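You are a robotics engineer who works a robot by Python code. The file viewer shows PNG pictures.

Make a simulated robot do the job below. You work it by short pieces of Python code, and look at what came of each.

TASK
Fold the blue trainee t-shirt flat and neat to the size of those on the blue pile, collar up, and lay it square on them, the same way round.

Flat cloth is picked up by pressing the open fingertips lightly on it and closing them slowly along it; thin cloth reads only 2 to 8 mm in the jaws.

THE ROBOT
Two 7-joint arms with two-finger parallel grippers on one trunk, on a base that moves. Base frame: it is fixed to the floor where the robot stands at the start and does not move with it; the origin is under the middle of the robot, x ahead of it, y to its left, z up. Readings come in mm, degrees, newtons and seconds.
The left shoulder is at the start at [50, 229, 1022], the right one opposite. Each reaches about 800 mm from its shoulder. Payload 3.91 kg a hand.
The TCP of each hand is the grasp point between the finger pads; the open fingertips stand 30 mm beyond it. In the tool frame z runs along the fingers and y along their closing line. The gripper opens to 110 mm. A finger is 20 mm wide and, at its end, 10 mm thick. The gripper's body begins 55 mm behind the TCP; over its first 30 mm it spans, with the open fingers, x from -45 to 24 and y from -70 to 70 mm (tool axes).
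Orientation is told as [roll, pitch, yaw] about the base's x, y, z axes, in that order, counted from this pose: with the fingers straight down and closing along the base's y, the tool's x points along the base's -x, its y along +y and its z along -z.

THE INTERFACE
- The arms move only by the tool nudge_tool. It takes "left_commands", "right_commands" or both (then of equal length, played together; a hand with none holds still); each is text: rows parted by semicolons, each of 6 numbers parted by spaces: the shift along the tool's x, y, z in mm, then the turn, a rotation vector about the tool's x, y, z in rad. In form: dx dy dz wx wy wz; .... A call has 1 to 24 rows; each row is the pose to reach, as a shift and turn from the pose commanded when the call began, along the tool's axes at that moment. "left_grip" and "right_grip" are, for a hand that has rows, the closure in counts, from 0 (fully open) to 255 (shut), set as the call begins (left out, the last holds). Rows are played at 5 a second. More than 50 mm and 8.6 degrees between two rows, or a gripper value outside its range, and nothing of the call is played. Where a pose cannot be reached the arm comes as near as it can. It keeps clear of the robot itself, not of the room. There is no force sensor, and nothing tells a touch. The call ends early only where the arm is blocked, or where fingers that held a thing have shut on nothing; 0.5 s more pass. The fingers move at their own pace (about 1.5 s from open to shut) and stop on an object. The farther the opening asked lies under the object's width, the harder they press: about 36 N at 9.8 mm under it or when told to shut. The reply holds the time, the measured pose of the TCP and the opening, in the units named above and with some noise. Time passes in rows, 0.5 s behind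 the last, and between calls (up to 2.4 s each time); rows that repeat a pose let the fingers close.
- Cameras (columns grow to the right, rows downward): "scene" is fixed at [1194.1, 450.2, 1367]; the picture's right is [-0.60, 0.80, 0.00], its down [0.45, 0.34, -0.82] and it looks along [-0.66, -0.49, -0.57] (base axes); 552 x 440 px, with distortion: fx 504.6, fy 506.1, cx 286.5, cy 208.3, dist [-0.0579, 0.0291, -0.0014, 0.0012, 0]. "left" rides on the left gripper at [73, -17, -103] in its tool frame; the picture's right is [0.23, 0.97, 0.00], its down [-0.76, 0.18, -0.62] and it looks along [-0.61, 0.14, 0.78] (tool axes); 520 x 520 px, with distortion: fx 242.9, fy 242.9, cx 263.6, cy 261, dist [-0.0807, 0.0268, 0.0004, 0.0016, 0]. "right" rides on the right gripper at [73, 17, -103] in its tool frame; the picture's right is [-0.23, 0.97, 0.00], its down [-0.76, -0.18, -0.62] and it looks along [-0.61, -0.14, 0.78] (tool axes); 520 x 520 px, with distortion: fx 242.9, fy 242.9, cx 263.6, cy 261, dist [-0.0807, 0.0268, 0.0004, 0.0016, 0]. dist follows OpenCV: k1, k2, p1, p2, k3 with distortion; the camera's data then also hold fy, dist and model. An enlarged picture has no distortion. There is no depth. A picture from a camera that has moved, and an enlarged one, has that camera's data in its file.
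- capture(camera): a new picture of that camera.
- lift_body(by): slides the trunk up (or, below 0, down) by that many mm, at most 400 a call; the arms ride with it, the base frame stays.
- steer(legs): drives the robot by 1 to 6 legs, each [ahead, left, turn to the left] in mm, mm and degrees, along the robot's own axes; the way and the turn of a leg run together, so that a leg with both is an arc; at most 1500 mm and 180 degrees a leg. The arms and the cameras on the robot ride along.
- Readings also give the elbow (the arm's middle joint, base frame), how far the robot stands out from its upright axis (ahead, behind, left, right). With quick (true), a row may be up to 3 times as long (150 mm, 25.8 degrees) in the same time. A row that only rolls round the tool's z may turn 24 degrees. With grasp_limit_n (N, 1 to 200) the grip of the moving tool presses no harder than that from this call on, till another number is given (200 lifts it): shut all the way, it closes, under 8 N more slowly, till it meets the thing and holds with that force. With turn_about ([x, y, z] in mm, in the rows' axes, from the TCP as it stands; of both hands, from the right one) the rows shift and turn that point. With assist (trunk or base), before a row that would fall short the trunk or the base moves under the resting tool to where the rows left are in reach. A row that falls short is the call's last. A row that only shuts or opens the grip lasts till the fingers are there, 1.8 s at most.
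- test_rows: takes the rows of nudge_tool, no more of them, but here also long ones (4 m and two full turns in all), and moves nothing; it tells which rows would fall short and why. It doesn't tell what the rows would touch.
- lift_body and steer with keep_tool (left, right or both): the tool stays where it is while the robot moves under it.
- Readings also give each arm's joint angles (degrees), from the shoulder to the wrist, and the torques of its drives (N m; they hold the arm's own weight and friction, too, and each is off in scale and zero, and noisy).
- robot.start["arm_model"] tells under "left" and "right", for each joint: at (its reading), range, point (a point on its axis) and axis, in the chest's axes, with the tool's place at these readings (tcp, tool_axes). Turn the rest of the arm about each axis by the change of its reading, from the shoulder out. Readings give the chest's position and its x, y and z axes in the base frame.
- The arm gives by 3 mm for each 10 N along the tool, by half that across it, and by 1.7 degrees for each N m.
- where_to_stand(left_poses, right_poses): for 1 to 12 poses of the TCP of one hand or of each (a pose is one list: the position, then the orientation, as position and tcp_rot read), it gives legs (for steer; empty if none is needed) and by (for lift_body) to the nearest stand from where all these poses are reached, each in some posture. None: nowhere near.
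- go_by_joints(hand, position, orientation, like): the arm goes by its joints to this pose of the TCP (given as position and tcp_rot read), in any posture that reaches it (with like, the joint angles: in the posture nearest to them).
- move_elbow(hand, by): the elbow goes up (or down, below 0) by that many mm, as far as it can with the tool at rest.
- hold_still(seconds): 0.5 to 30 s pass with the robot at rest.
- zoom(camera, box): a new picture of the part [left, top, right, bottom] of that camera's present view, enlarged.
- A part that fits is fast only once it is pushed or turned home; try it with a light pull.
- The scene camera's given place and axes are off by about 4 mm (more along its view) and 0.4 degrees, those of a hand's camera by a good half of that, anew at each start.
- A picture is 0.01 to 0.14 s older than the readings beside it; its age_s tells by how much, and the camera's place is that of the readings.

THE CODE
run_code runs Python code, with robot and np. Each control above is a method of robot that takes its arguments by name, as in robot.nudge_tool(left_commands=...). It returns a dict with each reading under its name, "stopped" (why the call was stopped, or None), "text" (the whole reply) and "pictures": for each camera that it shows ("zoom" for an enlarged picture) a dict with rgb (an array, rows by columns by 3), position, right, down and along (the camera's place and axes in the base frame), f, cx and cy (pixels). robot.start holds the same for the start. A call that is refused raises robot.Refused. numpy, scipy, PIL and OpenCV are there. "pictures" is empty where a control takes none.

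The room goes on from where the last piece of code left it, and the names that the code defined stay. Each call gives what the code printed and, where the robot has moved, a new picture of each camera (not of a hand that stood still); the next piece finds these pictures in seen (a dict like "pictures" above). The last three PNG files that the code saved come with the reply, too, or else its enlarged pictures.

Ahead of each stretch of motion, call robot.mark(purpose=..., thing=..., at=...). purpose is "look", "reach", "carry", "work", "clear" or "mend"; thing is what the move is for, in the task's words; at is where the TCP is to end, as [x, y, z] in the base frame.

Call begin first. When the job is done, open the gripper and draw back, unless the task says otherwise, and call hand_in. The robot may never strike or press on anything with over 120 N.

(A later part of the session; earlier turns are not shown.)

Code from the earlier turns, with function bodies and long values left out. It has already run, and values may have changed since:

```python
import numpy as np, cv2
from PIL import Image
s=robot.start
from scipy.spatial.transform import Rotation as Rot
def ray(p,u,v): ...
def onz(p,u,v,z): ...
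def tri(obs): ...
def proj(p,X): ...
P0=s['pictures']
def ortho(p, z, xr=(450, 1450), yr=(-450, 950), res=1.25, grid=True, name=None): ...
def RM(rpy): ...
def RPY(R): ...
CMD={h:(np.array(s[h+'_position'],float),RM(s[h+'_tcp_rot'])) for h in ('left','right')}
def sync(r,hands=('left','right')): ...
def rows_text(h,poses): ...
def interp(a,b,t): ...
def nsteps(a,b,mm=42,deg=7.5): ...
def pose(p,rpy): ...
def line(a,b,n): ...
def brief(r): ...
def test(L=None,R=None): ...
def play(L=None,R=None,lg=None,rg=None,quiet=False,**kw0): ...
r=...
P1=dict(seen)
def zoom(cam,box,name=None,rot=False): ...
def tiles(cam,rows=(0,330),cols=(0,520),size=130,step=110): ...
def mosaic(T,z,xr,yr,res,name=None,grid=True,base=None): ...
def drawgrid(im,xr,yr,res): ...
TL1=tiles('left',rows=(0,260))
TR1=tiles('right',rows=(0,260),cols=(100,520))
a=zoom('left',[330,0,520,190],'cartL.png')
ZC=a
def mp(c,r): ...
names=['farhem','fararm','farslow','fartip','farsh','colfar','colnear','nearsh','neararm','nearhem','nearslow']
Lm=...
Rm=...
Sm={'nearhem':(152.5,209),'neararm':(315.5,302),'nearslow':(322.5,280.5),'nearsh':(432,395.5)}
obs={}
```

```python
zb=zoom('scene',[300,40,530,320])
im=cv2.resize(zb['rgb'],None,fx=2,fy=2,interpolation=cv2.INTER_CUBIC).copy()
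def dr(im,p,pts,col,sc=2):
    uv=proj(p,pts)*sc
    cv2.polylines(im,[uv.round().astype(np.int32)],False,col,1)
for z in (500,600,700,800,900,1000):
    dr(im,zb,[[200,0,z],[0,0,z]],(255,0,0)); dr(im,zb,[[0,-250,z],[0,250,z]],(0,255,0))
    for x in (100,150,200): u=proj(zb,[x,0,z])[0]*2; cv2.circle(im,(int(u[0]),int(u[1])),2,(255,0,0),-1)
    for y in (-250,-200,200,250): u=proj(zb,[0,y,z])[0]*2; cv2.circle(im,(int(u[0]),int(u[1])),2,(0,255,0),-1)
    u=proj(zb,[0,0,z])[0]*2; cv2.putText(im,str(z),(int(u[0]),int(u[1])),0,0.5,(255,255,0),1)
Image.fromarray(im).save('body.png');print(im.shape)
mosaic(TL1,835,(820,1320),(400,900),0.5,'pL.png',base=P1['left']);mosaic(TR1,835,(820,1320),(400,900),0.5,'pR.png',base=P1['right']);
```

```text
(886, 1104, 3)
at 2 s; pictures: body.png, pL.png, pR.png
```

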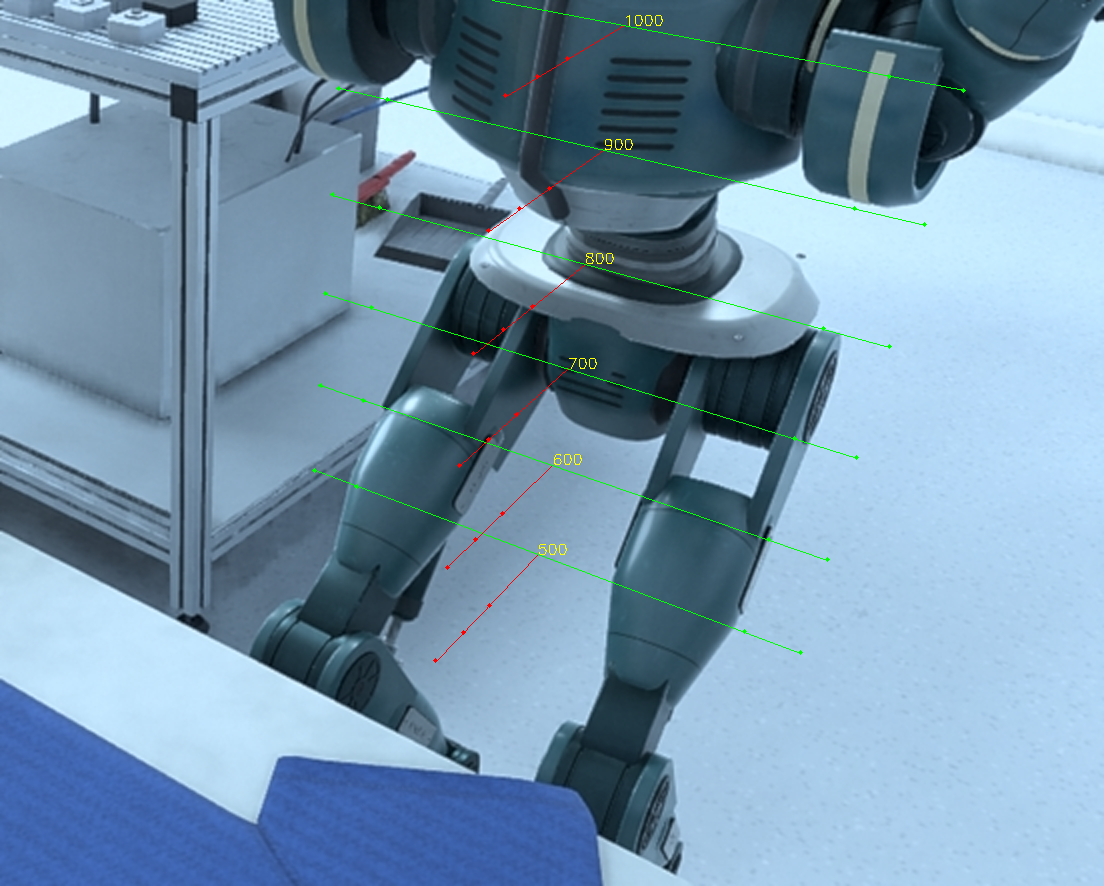

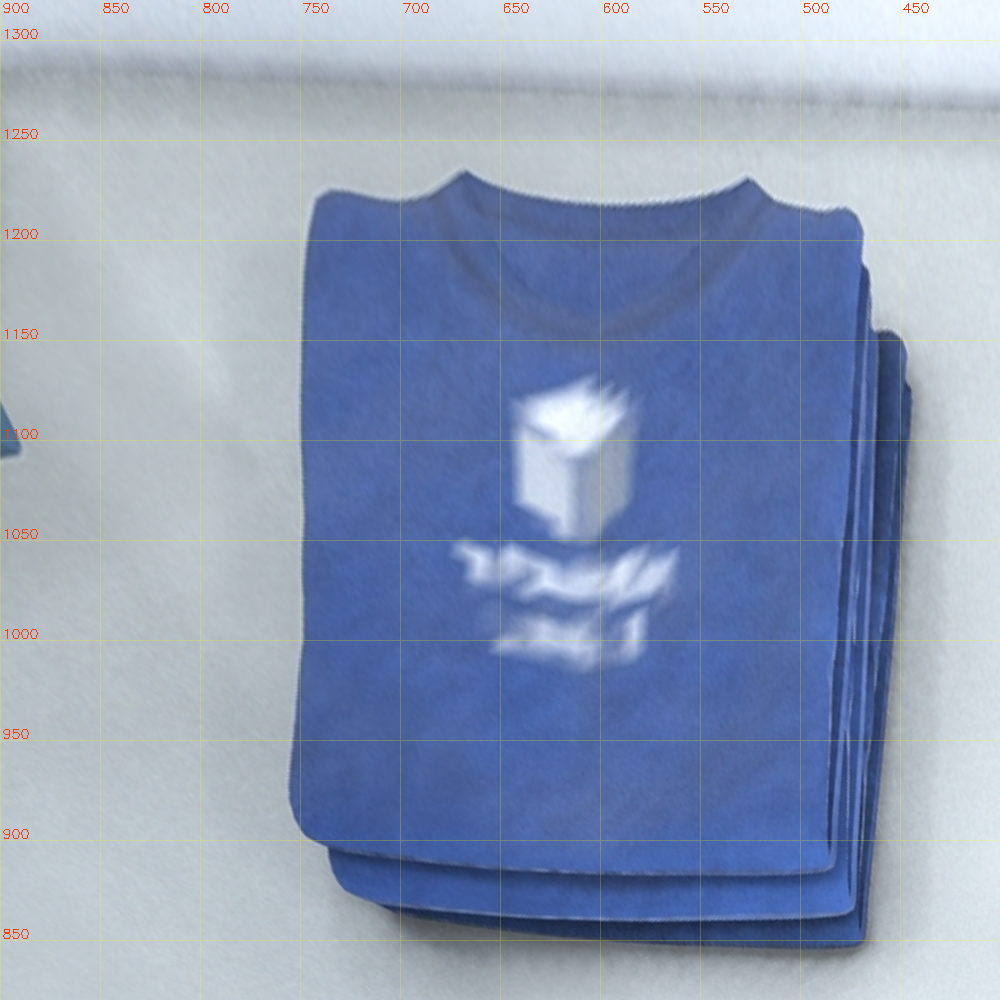

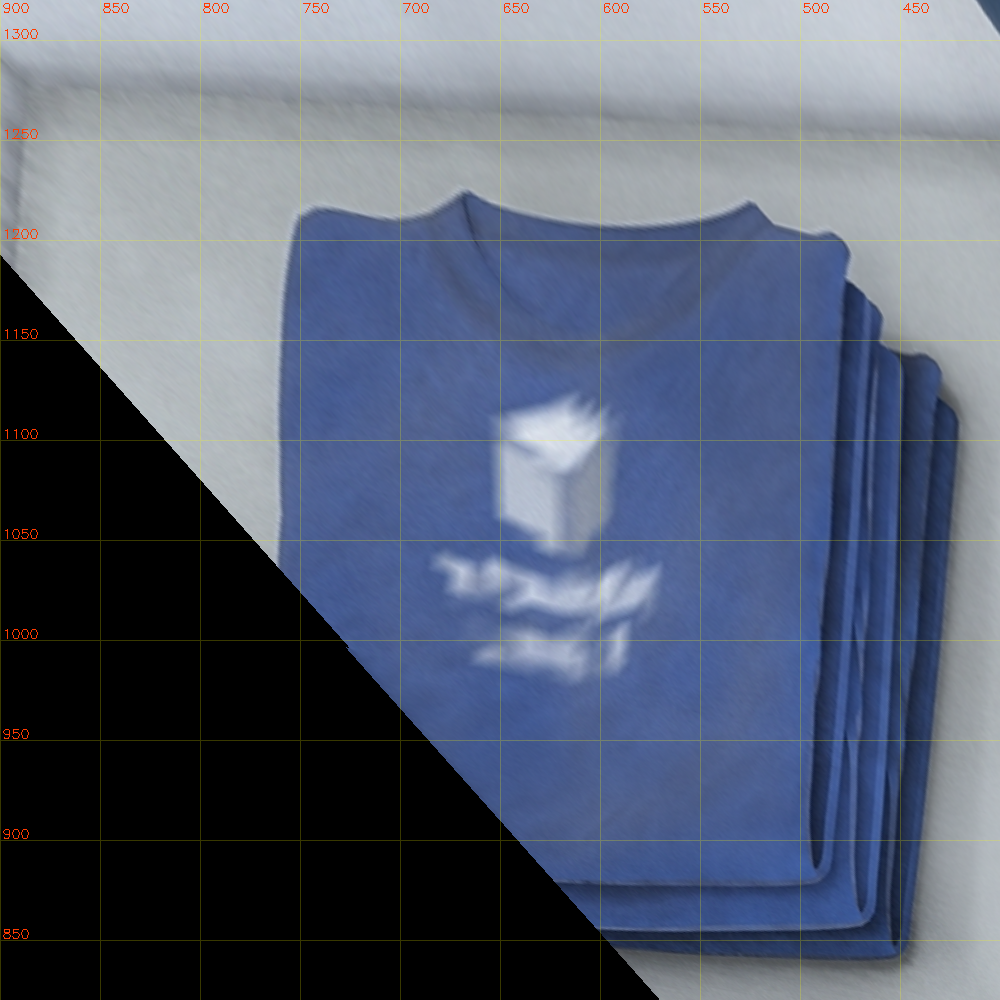

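```python
from scipy.optimize import least_squares
AM=s['arm_model']
def fk(h,q):
    m=AM[h];R=np.eye(3);t=np.zeros(3);pts=[]
    for i in range(7):
        a=np.array(m['axis'][i]);a=a/np.linalg.norm(a);p=np.array(m['point'][i])
        Ri=Rot.from_rotvec(a*np.radians(q[i]-m['at'][i])).as_matrix()
        pts.append(R@p+t)
        t=R@(p-Ri@p)+t;R=R@Ri
    return R@np.array(m['tcp'])+t,R@np.array(m['tool_axes']).T,pts
def ik(h,P,base,q0,zc=1022,w=0.02):
    Rb=Rot.from_euler('z',base[2],degrees=True).as_matrix()
    p=Rb.T@(P[0]-np.array([base[0],base[1],zc]));R=Rb.T@P[1]
    lo,hi=np.array(AM[h]['range']).T;lo=lo+2;hi=hi-2
    q0=np.clip(q0,lo+.1,hi-.1)
    def f(q):
        a,b,_=fk(h,q)
        return np.r_[a-p,np.degrees(Rot.from_matrix(R.T@b).as_rotvec())*3,w*(q-q0)]
    r_=least_squares(f,q0,bounds=(lo,hi))
    return r_.x,np.linalg.norm(r_.fun[:6]),Rb@fk(h,r_.x)[2][3]+np.array([base[0],base[1],zc])
TA=-3.2
ca,sa=np.cos(np.radians(TA)),np.sin(np.radians(TA))
RT=Rot.from_euler('z',TA,degrees=True).as_matrix()
def T2B(p): return RT@np.array(p,float)
def B2T(p): return RT.T@np.array(p,float)
def tpose(tip,yaw=0,lean_u=0,lean_v=0):
    # tip: fingertip centre in the table frame; lean_u>0: fingers point away from robot; lean_v>0: fingers point left
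    R=RT@Rot.from_rotvec(np.radians([lean_v,-lean_u,0])).as_matrix()@RM([0,0,yaw])
    return (T2B(tip)-30*R[:,2],R)
def tipT(P): return B2T(P[0]+30*P[1][:,2])
for n_ in names: print(n_,B2T(mp(*Rm[n_])), B2T(mp(*Lm[n_])) if n_ in Lm else '', B2T(onz(P0['scene'],*Sm[n_],780)) if n_ in Sm else '')
print('sleeve tip',B2T(onz(P0['scene'],416,290,780)),'table edge',B2T(onz(P0['scene'],180.5,181,778)),B2T(onz(P0['scene'],423,306,778)))
print(fk('left',r['left_joint angles'])[0]+[0,0,1022],r['left_position'])
for bx in (330,360,390):
    print('base',bx)
    for h,seq in (('left',[tpose([720,290,1050],-45,15),tpose([612,285,780],-90),tpose([800,285,950],-90),tpose([990,285,795],-90),tpose([1040,285,800],-90,15)]),
                  ('right',[tpose([760,-170,1050],-45,15),tpose([718,-222,780],-90),tpose([800,-222,860],-90),tpose([886,-222,795],-90,-25)])):
        q=np.array(r[h+'_joint angles'])
        for P in seq:
            q,e,el=ik(h,P,(bx,5,0),q);print(h,q.round(0),round(e,1),el.round(0))
```

```text
farhem [1182.5 -235.6  778. ] [1205.2 -260.6  778. ] 
fararm [1183.2  177.6  778. ] [1200.2  164.8  778. ] 
farslow [1231.7  161.5  778. ] [1252.5  146.4  778. ] 
fartip [1316.9  294.   778. ] [1336.5  278.8  778. ] 
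farsh [1146.5  408.4  778. ] [1159.7  396.6  778. ] 
colfar [1011.5  470.9  778. ] [1021.   457.7  778. ] 
colnear [858.8 471.2 778. ] [864.5 457.7 778. ] 
nearsh [724.5 409.8 778. ] [730.3 396.4 778. ] [726.  402.6 780. ]
neararm [684.9 178.5 778. ] [690.7 163.8 778. ] [685.9 175.4 780. ]
nearhem [ 688.1 -238.2  778. ]  [ 689.6 -242.9  780. ]
nearslow [639.5 160.9 778. ]  [637.5 153.6 780. ]
sleeve tip [556.4 287.9 780. ] table edge [ 577.9 -286.6  778. ] [580.5 313.7 778. ]
[ 479.7  300.6 1320.2] [479.4, 300.7, 1320.7]
base 330
left [ 137.   56. -100.  110.  113.  -99.    6.] 0.0 [ 511.  480. 1159.]
left [ 113.   69. -120.  140.   88.  -78.  -24.] 0.0 [ 502.  517. 1062.]
left [ 119.   44. -105.   90.  111.  -96.  -49.] 0.0 [ 589.  435. 1134.]
left [  91.    3. -109.    8.  108.  -86.  -89.] 8.8 [ 691.  232. 1019.]
left [  90.    3. -108.    7.  108.  -72.  -89.] 4.2 [ 691.  232. 1017.]
right [ 143.   48. -110.  107.  -64.   93.  -77.] 0.0 [ 517. -443. 1194.]
right [ 120.   61. -130.  123.  -85.   72.  -31.] 0.0 [ 529. -487. 1093.]
right [ 123.   52. -122.  103.  -72.   81.  -43.] 0.0 [ 558. -457. 1123.]
right [  96.   22. -117.   39.  -60.  103.  -73.] 0.0 [ 673. -326. 1044.]
base 360
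left [ 140.   59. -100.  115.  115. -100.    9.] 0.0 [ 527.  489. 1155.]
left [ 108.   71. -116.  142.   90.  -81.  -24.] 12.0 [ 523.  522. 1051.]
left [ 119.   48. -102.   98.  110.  -97.  -44.] 0.0 [ 606.  452. 1125.]
left [  94.   16. -106.   35.  104.  -85.  -76.] 0.0 [ 713.  301. 1037.]
left [  94.   18. -106.   40.   99.  -70.  -72.] 0.0 [ 710.  313. 1039.]
right [ 147.   51. -110.  113.  -62.   94.  -74.] 0.0 [ 531. -453. 1193.]
right [ 122.   65. -131.  129.  -87.   73.  -28.] 0.0 [ 541. -498. 1088.]
right [ 125.   56. -123.  110.  -73.   81.  -40.] 0.0 [ 570. -471. 1121.]
right [ 100.   30. -119.   56.  -59.   99.  -66.] 0.0 [ 685. -363. 1060.]
base 390
left [ 143.   61.  -99.  120.  118. -101.   12.] 0.0 [ 543.  497. 1152.]
left [  93.   73. -100.  142.   92.  -87.  -25.] 32.0 [ 547.  526. 1024.]
left [ 110.   52.  -88.  105.  107. -104.  -38.] 0.0 [ 633.  467. 1093.]
left [ 92.  25. -96.  53.  95. -87. -66.] 0.0 [ 729.  349. 1030.]
left [ 92.  27. -96.  56.  88. -73. -63.] 0.0 [ 725.  357. 1029.]
right [ 150.   53. -109.  118.  -60.   95.  -71.] 0.0 [ 546. -462. 1192.]
right [ 124.   69. -133.  136.  -89.   74.  -25.] 0.0 [ 552. -508. 1081.]
right [ 128.   60. -124.  117.  -74.   82.  -36.] 0.0 [ 582. -483. 1118.]
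right [ 103.   36. -120.   68.  -59.   96.  -61.] 0.0 [ 698. -390. 1072.]
at 2 s; pictures: none, as the robot has not moved
```

```python
bc=tri([(P0['scene'],115,140.5),(P1['right'],56,70)]);print('bench corner',bc)
print('keys',onz(P0['scene'],33,133,bc[0][2]+20))
for h,seq in (('left',[tpose([720,290,1050],-45,15),tpose([612,285,780],-90),tpose([800,285,950],-90),tpose([990,285,795],-90),tpose([1040,285,800],-90,15)]),
              ('right',[tpose([760,-170,1050],-45,15),tpose([718,-222,780],-90),tpose([800,-222,860],-90),tpose([886,-222,795],-90,-25)])):
    q=np.array(r[h+'_joint angles'])
    for P in seq:
        q,e,el=ik(h,P,(358,-60,0),q);print(h,q.round(0),round(e,1),el.round(0))
```

```text
bench corner (array([ 606.2, -458.5,  848.5]), [10.8, 10.8])
keys [ 714.2 -626.   868.5]
left [ 142.   68. -102.  113.  112. -104.   -2.] 0.0 [ 495.  448. 1126.]
left [ 118.   89. -124.  142.   86.  -86.  -40.] 1.3 [ 434.  479. 1023.]
left [ 124.   55. -109.   96.  110.  -97.  -54.] 0.0 [ 572.  412. 1125.]
left [  94.   20. -110.   30.  108.  -84.  -84.] 0.1 [ 706.  256. 1038.]
left [  95.   23. -109.   36.  104.  -69.  -81.] 0.0 [ 701.  271. 1040.]
right [ 147.   39. -111.  110.  -58.   88.  -68.] 0.0 [ 550. -471. 1230.]
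right [ 123.   49. -133.  129.  -83.   64.  -16.] 0.0 [ 597. -511. 1128.]
right [ 126.   44. -124.  110.  -69.   75.  -32.] 0.0 [ 603. -494. 1149.]
right [ 100.   23. -120.   56.  -55.   97.  -60.] 0.0 [ 697. -394. 1065.]
at 2 s; pictures: none, as the robot has not moved
```

```python
robot.mark(purpose='reach',thing='blue t-shirt, near sleeve and near hem corner',at=[627,250,810])
r=robot.steer(legs=[[354,-39,0]]);sync(r);brief(r)
P2=dict(r['pictures'])
print(P2.keys())
```

```text
left [845.4, 263.5, 1319.5] [-0.3, -31.8, 10.5] w 110.2 q [148.8, 29.9, -100.9, 50.4, 101.4, -109.0, 28.0] elb [561.0, 327.8, 1259.0]
right [846.6, -137.7, 1319.1] [-0.1, -31.9, 5.1] w 110.2 q [145.6, 10.6, -93.3, 46.0, -71.6, 105.3, -146.4] elb [590.9, -303.9, 1276.0]
t 4.3 base [364.2, -40.1, -0.1] chest [365.8, -38.6, 1022.6] out [520.0, 300.0, 430.0, 330.0] stopped None
dict_keys([])
at 4 s; pictures: scene, right, left
```

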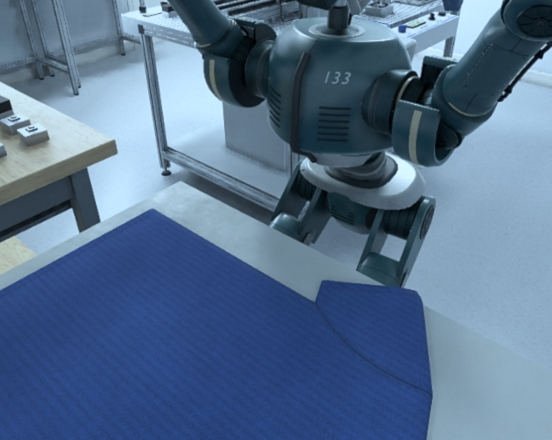

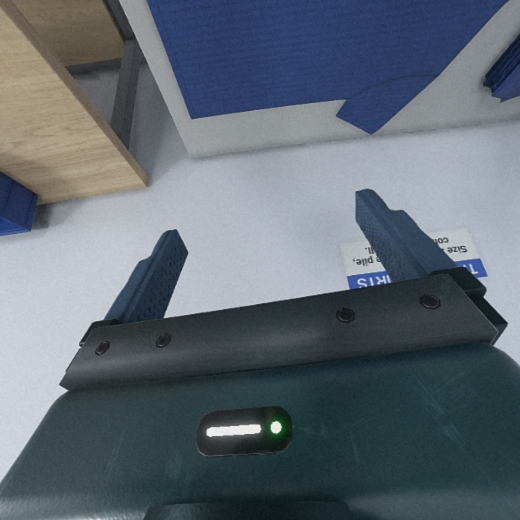

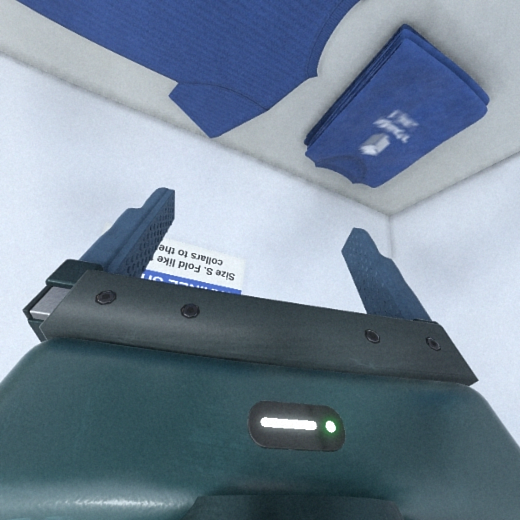

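```python
P2=dict(seen)
def toT(p):
    q=dict(p)
    for k in ('position','right','down','along'): q[k]=RT.T@np.array(p[k],float)
    return q
def mosT(T,z,ur,vr,res,name=None,grid=True,base=None):
    return mosaic([toT(p) for p in T],z,ur,vr,res,name,grid,toT(base) if base else None)
TL2=tiles('left',rows=(0,240));TR2=tiles('right',rows=(0,130),cols=(110,520))
mosT(TL2,780,(800,1400),(-300,1100),1.0,'mL.png',base=P2['left']);mosT(TR2,780,(800,1400),(-350,700),1.0,'mR.png',base=P2['right'])
a=mosT(TL1,840,(800,1250),(480,880),0.6,base=P1['left']);b=mosT(TL2,840,(800,1250),(480,880),0.6,base=P2['left'])
Image.fromarray(np.hstack([drawgrid(a,(800,1250),(480,880),0.6),drawgrid(b,(800,1250),(480,880),0.6)])).save('pile2.png')
```

```text
at 4 s; pictures: mL.png, mR.png, pile2.png
```

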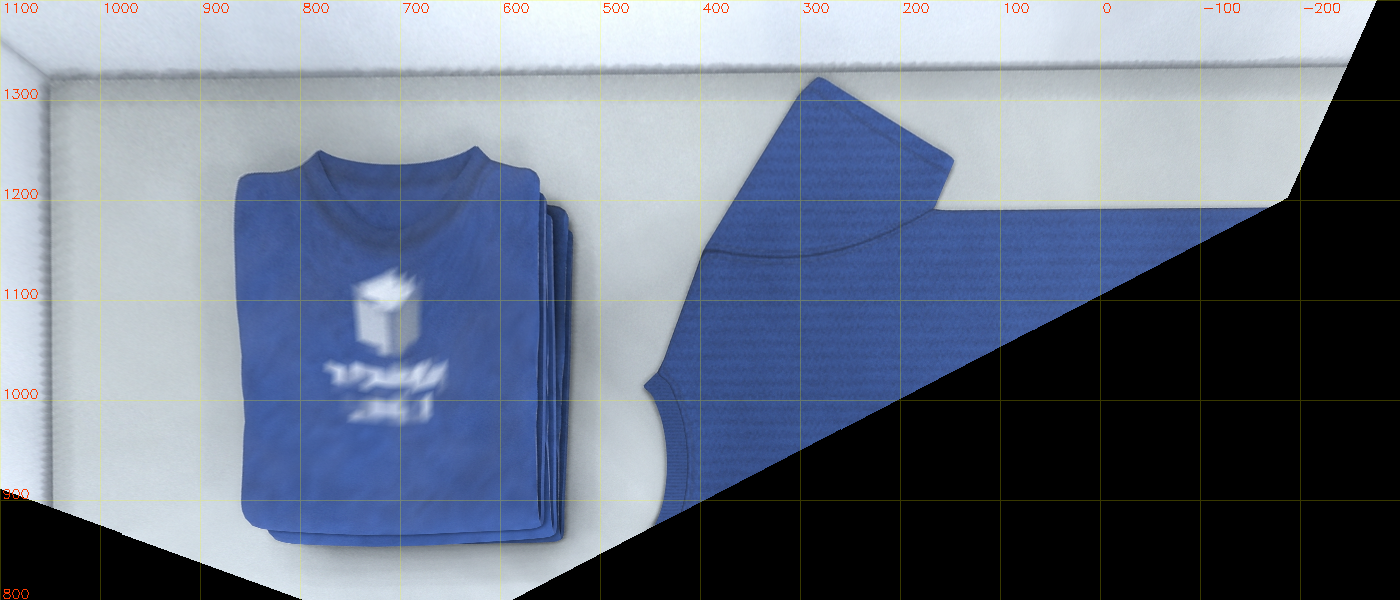

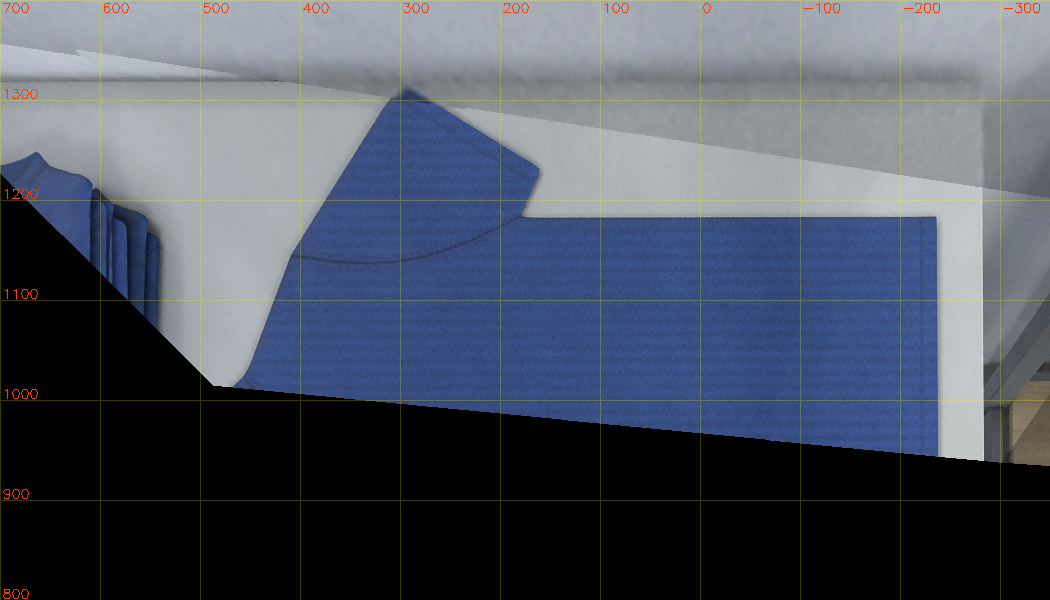

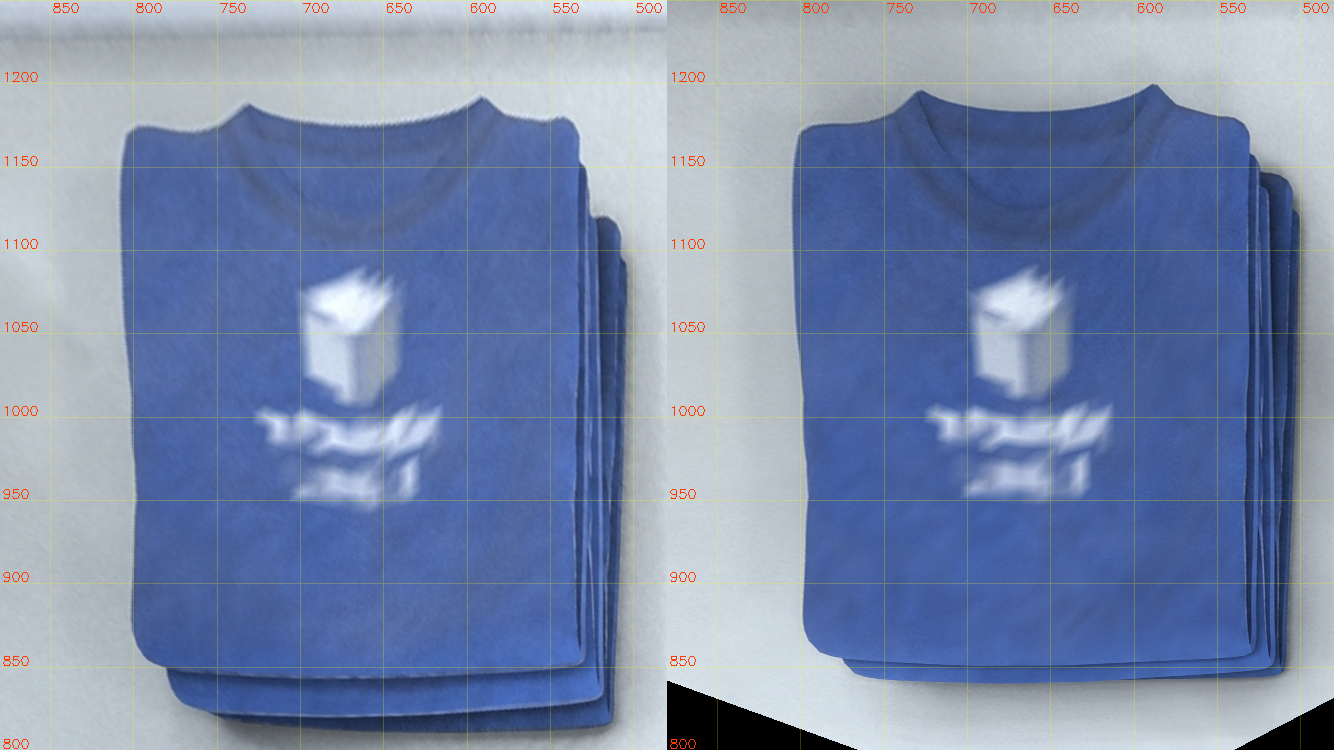

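```python
O=[] # (point, picname, world point on ray)
PIC={'L1':P1['left'],'R1':P1['right'],'L2':P2['left'],'R2':P2['right'],'S':P0['scene'],'R0':P0['right'],'L0':P0['left']}
for n_,c in Lm.items(): O.append((n_,'L1',mp(*c)))
for n_,c in Rm.items(): O.append((n_,'R1',mp(*c)))
for n_,c in Sm.items(): O.append((n_,'S',onz(P0['scene'],*c,780)))
O.append(('nearhem','R0',onz(P0['right'],226.5,302,780)));O.append(('nearslow','L0',onz(P0['left'],192,281,780)))
for n_,(c,r_) in dict(fartip=(818,77),farslow=(954,160),fararm=(934,209),farsh=(704,250),colfar=(644,386)).items(): O.append((n_,'L2',T2B([1400-r_,1100-c,780])))
for n_,(c,r_) in dict(farhem=(937,217),fararm=(521,217),farslow=(540,171),farsh=(292,255),pcr=(37,152)).items(): O.append((n_,'R2',T2B([1400-r_,700-c,780])))
for n_,(c,r_) in dict(pcl=(248,103),pcr=(482,96),pcube=(306,378),ptl=(256,411),ptr=(441,406)).items(): O.append((n_,'L1',T2B([1250-.6*r_,880-.6*c,840])))
for n_,(c,r_) in dict(pcl=(254,90),pcr=(487,84),pcube=(310,374),ptl=(258,408),ptr=(445,402)).items(): O.append((n_,'L2',T2B([1250-.6*r_,880-.6*c,840])))
for n_,(c,r_) in dict(pcl=(466,191),pcr=(751,202),pcube=(498,516),ptl=(433,560),ptr=(660,565)).items(): O.append((n_,'R1',np.array([1320-.5*r_,900-.5*c,835])))
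pts=sorted(set(o[0] for o in O));pics=list(PIC)
def camR(p): return np.stack([p['right'],p['down'],p['along']],1)
def unpack(x):
    g={k:x[6*i:6*i+6] for i,k in enumerate('LRS')};pp={k:x[18+6*i:24+6*i] for i,k in enumerate(pics)}
    k0=18+6*len(pics);zt=x[k0];X={n_:x[k0+1+3*i:k0+4+3*i] for i,n_ in enumerate(pts)}
    return g,pp,zt,X
def corr(k,g,pp):
    p=PIC[k];C=camR(p);e=g[k[0]]+pp[k]
    return p['position']+C@e[3:],Rot.from_rotvec(C@np.radians(e[:3])).as_matrix()
def res(x):
    g,pp,zt,X=unpack(x);out=[]
    for n_,k,W in O:
        o,dR=corr(k,g,pp);d=dR@(W-PIC[k]['position']);d/=np.linalg.norm(d);e=X[n_]-o
        out+=list((e-d*(d@e))/(2 if k in('S','R0','L0') else 1.0))
    for k in 'LRS': out+=list(g[k][:3]/0.4)+list(g[k][3:]/4)
    for k in pics: out+=list(pp[k][:3]/(0.3 if k[1:]=='0' else 0.08))+list(pp[k][3:]/(2.5 if k[1:]=='0' else 1.2))
    for n_ in pts:
        if n_[0]!='p': out.append((X[n_][2]-zt)/0.5)
    return np.array(out)
x0=np.r_[np.zeros(18+6*len(pics)),780,np.concatenate([[o[2] for o in O if o[0]==n_][0] for n_ in pts])]
sol=least_squares(res,x0);g,pp,zt,X=unpack(sol.x)
cov=np.linalg.inv(sol.jac.T@sol.jac)
np.set_printoptions(precision=2)
print('zt',zt,np.sqrt(cov[18+6*len(pics),18+6*len(pics)]),'cost',sol.cost,g)
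np.set_printoptions(precision=1)
for n_ in pts: print(n_,B2T(X[n_]))
def fixed(p,k):
    o,dR=corr(k,g,pp);q=dict(p);q['position']=o
    for a in('right','down','along'): q[a]=dR@np.array(p[a])
    return q
zp_=X['pcube'][2]
mosT([fixed(p,'L2') for p in TL2],zp_,(800,1250),(480,880),0.5,'pile3.png');
```

```text
zt 782.0266196626065 4.046374982989784 cost 14.956064720983406 {'L': array([0.15, 0.24, 0.41, 1.13, 0.56, 2.76]), 'R': array([-0.28, -0.14, -0.2 , -1.05,  0.1 ,  0.13]), 'S': array([ 0.02, -0.01, -0.01, -0.4 , -0.77,  0.98])}
colfar [1011.   462.2  782.1]
colnear [858.1 462.4 782. ]
fararm [1185.2  173.3  781.9]
farhem [1185.8 -241.3  782. ]
farsh [1146.5  401.6  781.9]
farslow [1232.8  155.3  782.2]
fartip [1316.8  287.4  782.1]
neararm [685.6 172.4 782. ]
nearhem [ 689.6 -242.2  782. ]
nearsh [725.2 401.7 782. ]
nearslow [640.7 155.1 782.2]
pcl [1212.3  751.7  820.4]
pcr [1216.1  606.5  819.8]
pcube [1029.2  707.1  832.5]
ptl [1007.   737.5  833.4]
ptr [1011.4  625.2  832.2]
at 4 s; pictures: pile3.png
```

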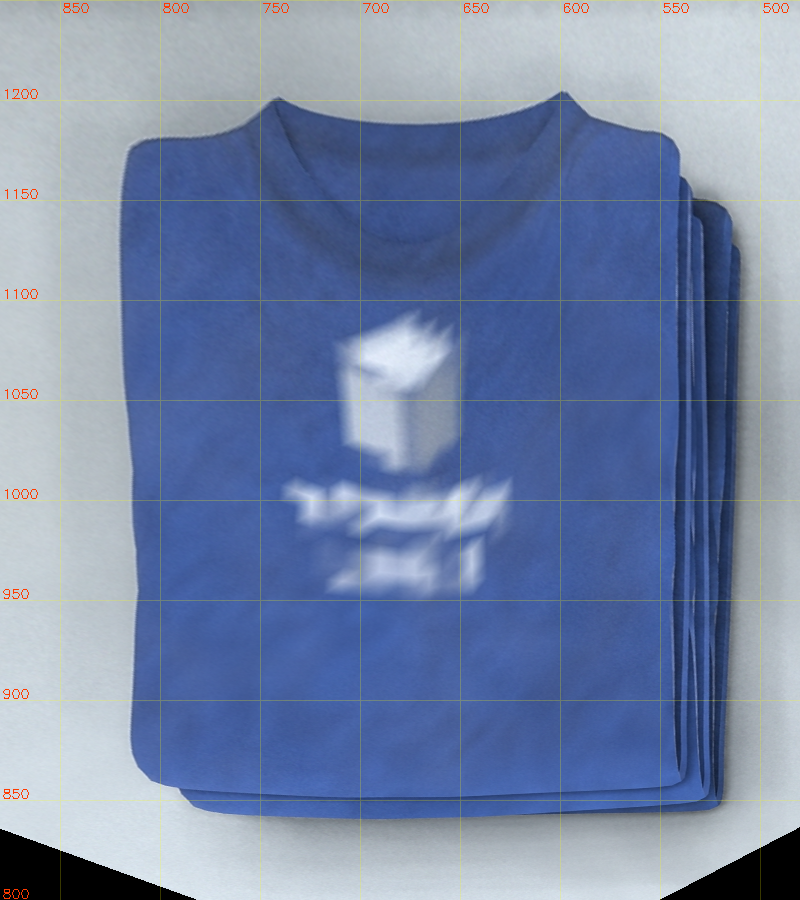

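```python
from scipy.interpolate import PchipInterpolator
from scipy.spatial.transform import Slerp
def spline(keys,n,ease=True):
    # smooth path through key poses, n rows, by arc length
    P=np.array([k[0] for k in keys]);Rs=Rot.from_matrix(np.array([k[1] for k in keys]))
    d=np.maximum(np.linalg.norm(np.diff(P,axis=0),axis=1)/45,np.degrees((Rs[:-1].inv()*Rs[1:]).magnitude())/8)+1e-3
    t=np.r_[0,np.cumsum(d)];t/=t[-1]
    f=PchipInterpolator(t,P);sl=Slerp(t,Rs)
    w=np.ones(n)
    if ease and n>=6: w[0]=.55;w[-1]=.5;w[-2]=.85
    tt=np.clip(np.cumsum(w)/w.sum(),0,1)
    return [(f(a),sl(a).as_matrix()) for a in tt]
def maxstep(p0,PP):
    m=0;a=0
    for P in PP:
        m=max(m,np.linalg.norm(P[0]-p0[0]));a=max(a,np.degrees(Rot.from_matrix(P[1].T@p0[1]).magnitude()));p0=P
    return m,a
def plan(KL=None,KR=None,mm=47,deg=8.2):
    for n in range(1,90):
        L=spline([CMD['left']]+KL,n) if KL else None;R=spline([CMD['right']]+KR,n) if KR else None
        ok=True
        for h,PP in(('left',L),('right',R)):
            if PP:
                m,a=maxstep(CMD[h],PP); ok&=(m<=mm and a<=deg)
        if ok: return L,R
def G(w): return int(round(255*(1-w/110.2)))
KL=[tpose([720,290,1060],-45,12,-4),tpose([622,282,850],-90,0,-8)]
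KR=[tpose([770,-165,1060],-45,12),tpose([720,-222,850],-90)]
L,R=plan(KL,KR);print(len(L))
tt=test(L+[tpose([619,282,778],-90,0,-8)],R+[tpose([720,-222,778],-90)])['text'];print(tt)
if 'every row' in tt:
    robot.mark(purpose='reach',thing='blue t-shirt, near sleeve and near hem corner',at=list(tpose([619,282,780],-90,0,-8)[0].round()))
    r=play(L,R,G(55),G(55))
```

```text
15
every row is in reach
left [635.3, 250.5, 880.1] [0.1, -7.8, -93.1] w 54.4 q [116.0, 88.7, -104.4, 140.8, 104.4, -90.9, -40.4] elb [438.9, 500.0, 1029.1]
right [705.4, -262.0, 879.9] [0.1, 0.1, -93.4] w 54.4 q [129.9, 57.6, -124.6, 130.2, -74.1, 77.4, -21.8] elb [561.9, -520.0, 1129.1]
t 7.7 base [364.1, -40.1, -0.1] chest [364.7, -38.9, 1022.4] out [400.0, 300.0, 600.0, 550.0] stopped None
at 8 s; pictures: scene, right, left
```

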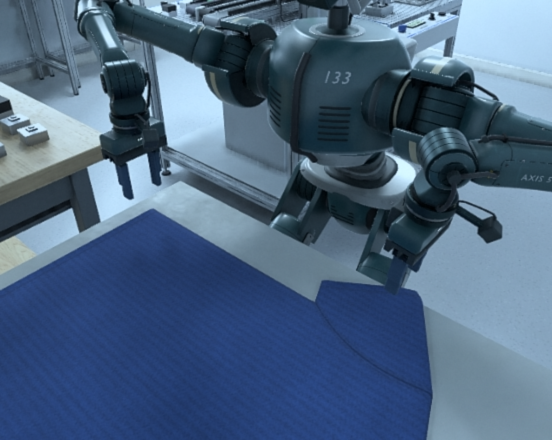

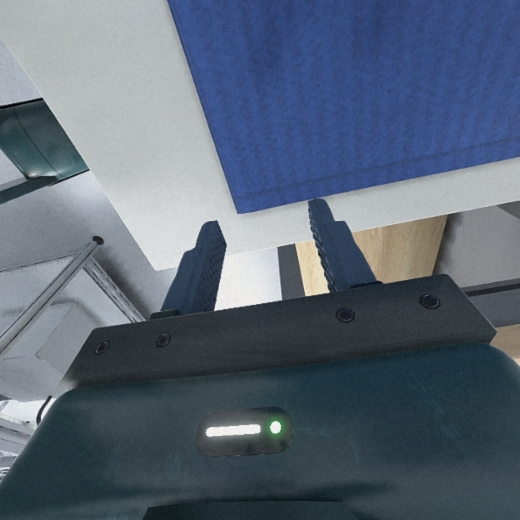

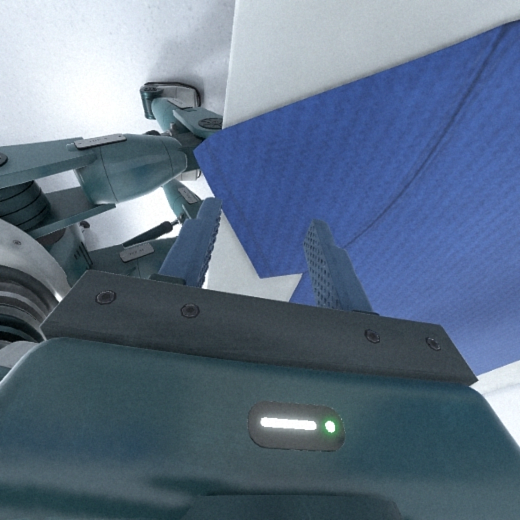

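```python
P3=dict(seen)
def camfix(p,k):
    C=camR(p);e=g[k];q=dict(p);q['position']=p['position']+C@e[3:]
    dR=Rot.from_rotvec(C@np.radians(e[:3])).as_matrix()
    for a in('right','down','along'): q[a]=dR@np.array(p[a])
    return q
for z in (772,777,782,787):
    print(z,'R hem',B2T(onz(P3['right'],238,214,z)),'corner',B2T(onz(P3['right'],156,270,z-2)),'| L low',B2T(onz(P3['left'],260,278,z)),'arm',B2T(onz(P3['left'],302,273,z)),'sh',B2T(onz(P3['left'],519,20,z)))
a=mosT([P3['left']],780,(500,900),(100,450),0.6);b=mosT([P3['right']],780,(500,900),(-350,0),0.6)
Image.fromarray(np.hstack([drawgrid(a,(500,900),(100,450),0.6),drawgrid(b,(500,900),(-350,0),0.6)])).save('c.png')
z1=zoom('left',[170,100,350,280],'zl.png');z2=zoom('right',[180,130,360,310],'zr.png')
print(r['left_joint torques'],r['right_joint torques'])
```

```text
772 R hem [ 686.3 -248.9  772. ] corner [ 570.5 -296.3  770. ] | L low [646.5 136.9 772. ] arm [694.8 159.9 772. ] sh [741.1 403.9 772. ]
777 R hem [ 687.5 -246.5  777. ] corner [ 574.4 -292.9  775. ] | L low [645.4 142.8 777. ] arm [692.5 165.2 777. ] sh [737.6 403.1 777. ]
782 R hem [ 688.7 -244.2  782. ] corner [ 578.3 -289.4  780. ] | L low [644.3 148.7 782. ] arm [690.2 170.5 782. ] sh [734.2 402.3 782. ]
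787 R hem [ 689.8 -241.8  787. ] corner [ 582.1 -285.9  785. ] | L low [643.2 154.6 787. ] arm [687.9 175.9 787. ] sh [730.7 401.5 787. ]
[5.34, -3.73, 4.72, -0.91, 0.14, 0.02, 0.06] [7.55, -4.03, 5.48, -1.49, -0.07, -0.09, 0.08]
at 8 s; pictures: c.png, zl.png, zr.png
```

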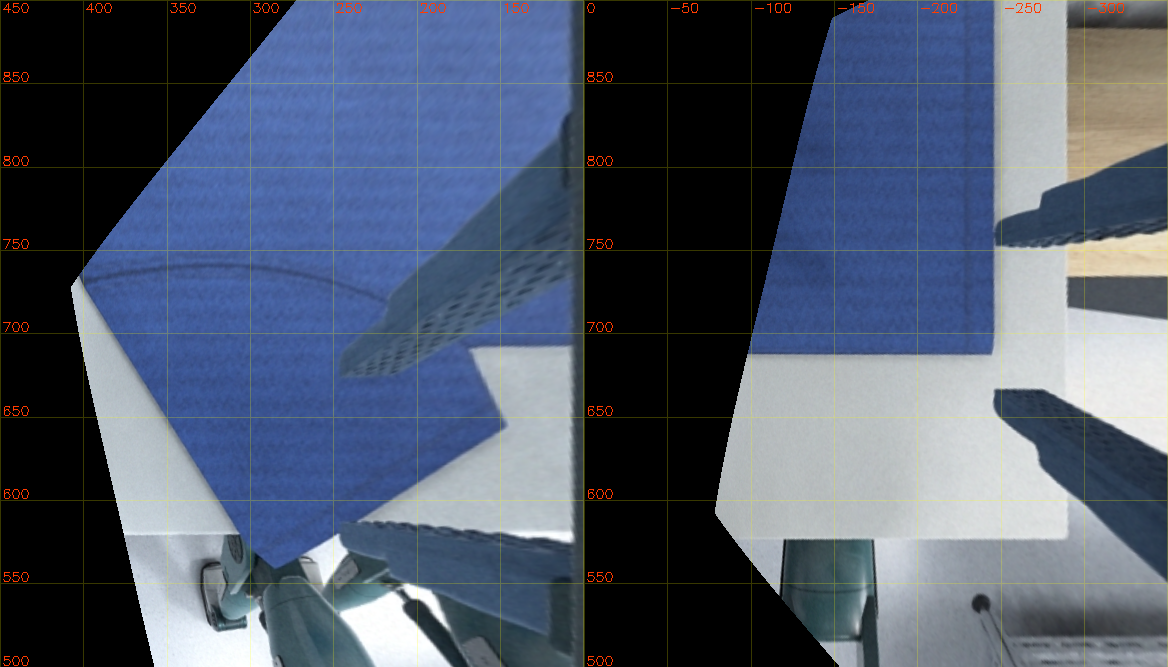

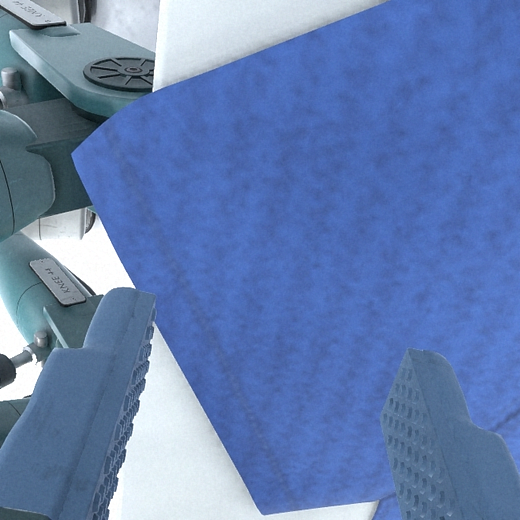

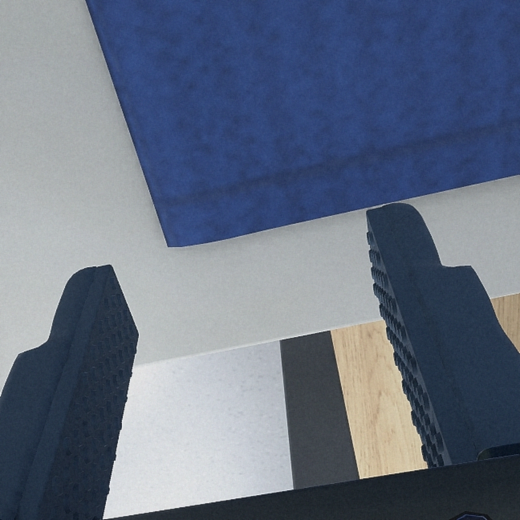

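```python
def err(r):
    for h in('left','right'):
        P=(np.array(r[h+'_position']),RM(r[h+'_tcp_rot']))
        print(h,'tip',tipT(P),'cmd',tipT(CMD[h]),'w',r[h+'_width'],'tq',r[h+'_joint torques'])
L=[tpose([621.5,282,z],-90,0,-8) for z in (820,796,786)]
R=[tpose([722,-227,z],-90) for z in (820,796,786)]
r=play(L,R,quiet=True);err(r)
```

```text
left tip [620.2 281.2 787.2] cmd [621.5 282.  786. ] w 54.4 tq [4.58, -1.66, 4.29, 0.83, 0.02, 0.13, 0.01]
right tip [ 721.1 -226.7  786.5] cmd [ 722. -227.  786.] w 54.4 tq [8.27, -2.85, 5.51, 0.04, -0.1, -0.02, 0.08]
at 9 s; pictures: scene, right, left
```

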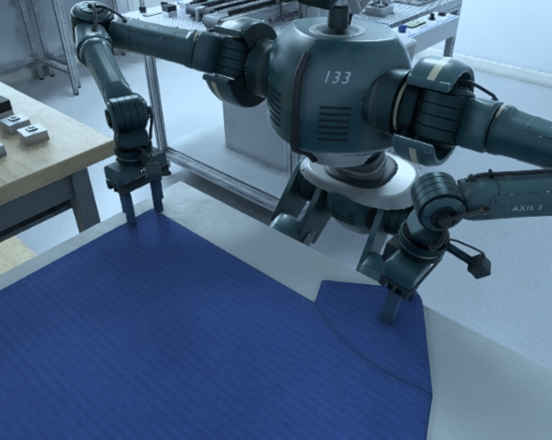

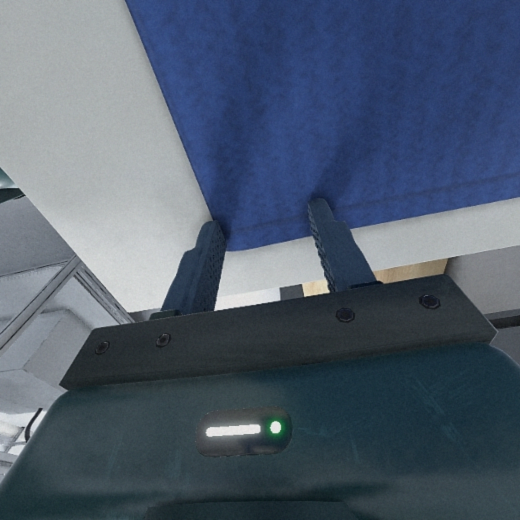

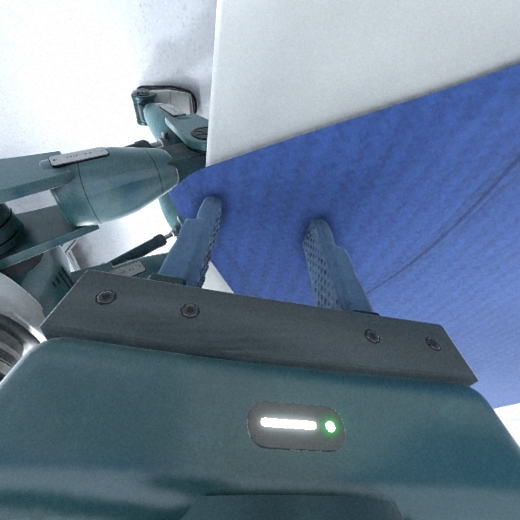

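```python
P4=dict(seen)
z3=zoom('left',[170,100,350,280],'zl.png');z4=zoom('right',[180,130,360,310],'zr.png')
def ncc_h(pa,pb,ur,vr,zs):
    out=[]
    for z in zs:
        a=mosT([pa],z,ur,vr,0.4).astype(np.float32).sum(2);b=mosT([pb],z,ur,vr,0.4).astype(np.float32).sum(2)
        f=lambda i: cv2.GaussianBlur(i,(0,0),1.5)-cv2.GaussianBlur(i,(0,0),10)
        a,b=f(a),f(b);m=25
        c=cv2.matchTemplate(a,b[m:-m,m:-m],cv2.TM_CCOEFF_NORMED);i=np.unravel_index(c.argmax(),c.shape)
        out.append((z,round(float(c.max()),2),round((i[0]-m)*.4,1),round((i[1]-m)*.4,1)))
    return out
print(ncc_h(z1,P4['left'],(660,710),(255,315),(774,778,782,786,790)))
print(ncc_h(z2,z4,(705,745),(-222,-185),(774,778,782,786,790)))
print('corner',tri([(P3['right'],156,270),(P4['right'],127,312)]))
a=mosT([P4['left']],782,(500,900),(100,450),0.6);b=mosT([P4['right']],782,(500,900),(-350,0),0.6)
Image.fromarray(np.hstack([drawgrid(a,(500,900),(100,450),0.6),drawgrid(b,(500,900),(-350,0),0.6)])).save('c.png')
```

```text
[(774, 0.1, np.float64(3.2), np.float64(10.0)), (778, 0.12, np.float64(0.4), np.float64(-8.8)), (782, 0.17, np.float64(-10.0), np.float64(4.4)), (786, 0.21, np.float64(-10.0), np.float64(0.8)), (790, 0.17, np.float64(-10.0), np.float64(-0.8))]
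[(774, 0.86, np.float64(0.4), np.float64(-1.2)), (778, 0.86, np.float64(0.4), np.float64(-0.8)), (782, 0.87, np.float64(0.8), np.float64(-0.4)), (786, 0.87, np.float64(0.8), np.float64(0.0)), (790, 0.87, np.float64(1.2), np.float64(0.4))]
corner (array([ 563.1, -319.4,  782.5]), [0.3, 0.3])
at 9 s; pictures: zl.png, zr.png, c.png
```

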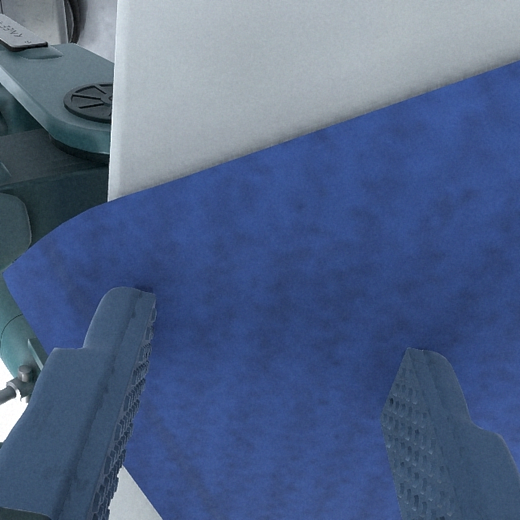

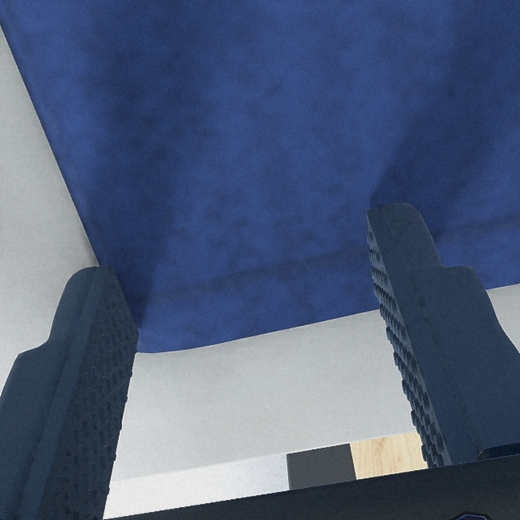

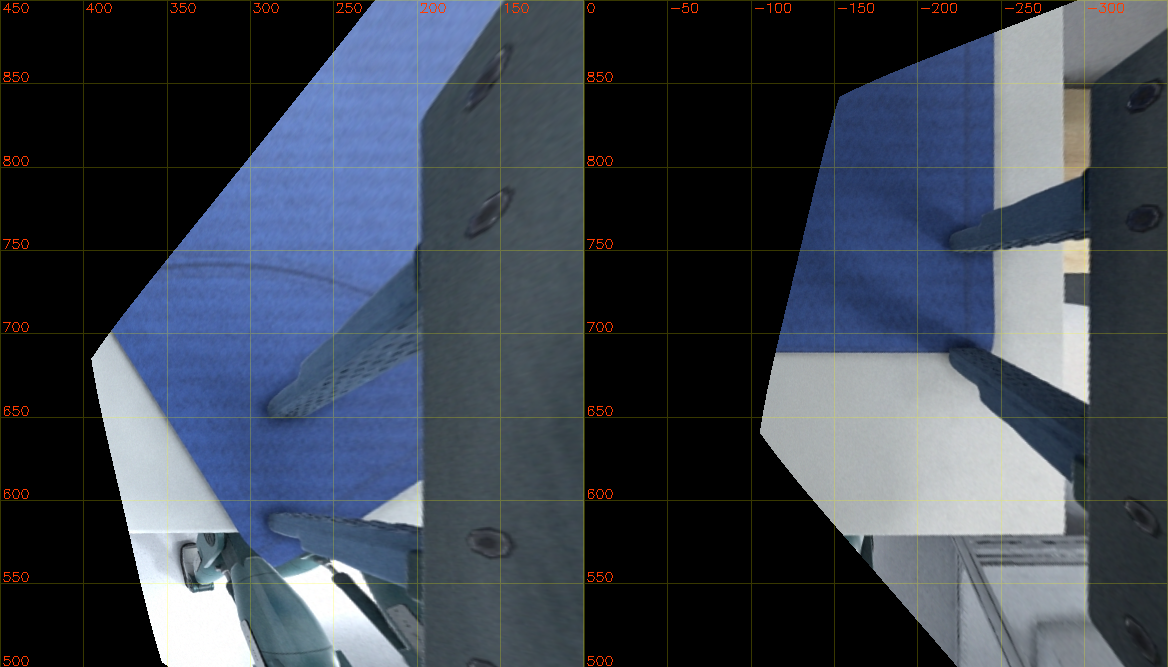

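```python
L=[tpose([622.5,282,780],-90,0,-8)]
R=[tpose([724,-227,780],-90)]
r=play(L,R,quiet=True);err(r)
```

```text
left tip [620.8 281.7 786.3] cmd [622.5 282.  780. ] w 54.1 tq [2.3, -1.47, 2.18, -1.0, -0.53, 0.13, -0.07]
right tip [ 722.5 -227.4  783.5] cmd [ 724. -227.  780.] w 54.4 tq [6.87, -3.26, 4.45, -0.93, -0.21, -0.05, 0.06]
at 9 s; pictures: scene
```

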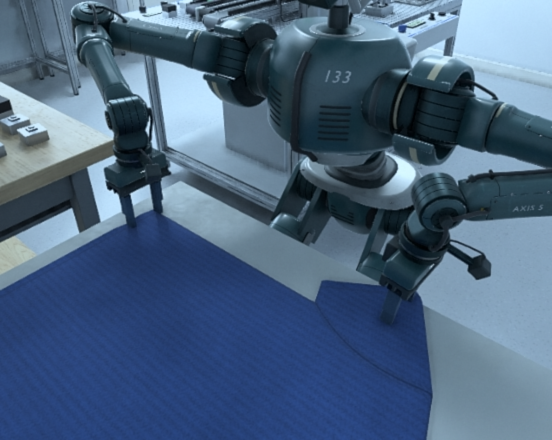

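```python
robot.mark(purpose='work',thing='blue t-shirt, pinch the near side',at=list(tpose([646,282,782],-90,0,-8)[0].round()))
sh=(11,18,24,24,24)
L=[tpose([622.5+d,282,782.5],-90,0,-8) for d in sh]
R=[tpose([724+d,-227,780],-90) for d in sh]
r=play(L,R,255,255,quiet=True);err(r)
z3=zoom('left',[170,100,350,280],'zl.png');z4=zoom('right',[180,130,360,310],'zr.png')
```

```text
left tip [646.1 281.9 786.4] cmd [646.5 282.  782.5] w 5.1 tq [3.42, -1.6, 3.19, 0.0, 0.03, 0.01, -0.07]
right tip [ 748.1 -227.1  784. ] cmd [ 748. -227.  780.] w 5.4 tq [6.46, -4.07, 4.29, -0.02, 0.09, -0.05, 0.13]
at 11 s; pictures: scene, right, left, zl.png, zr.png
```

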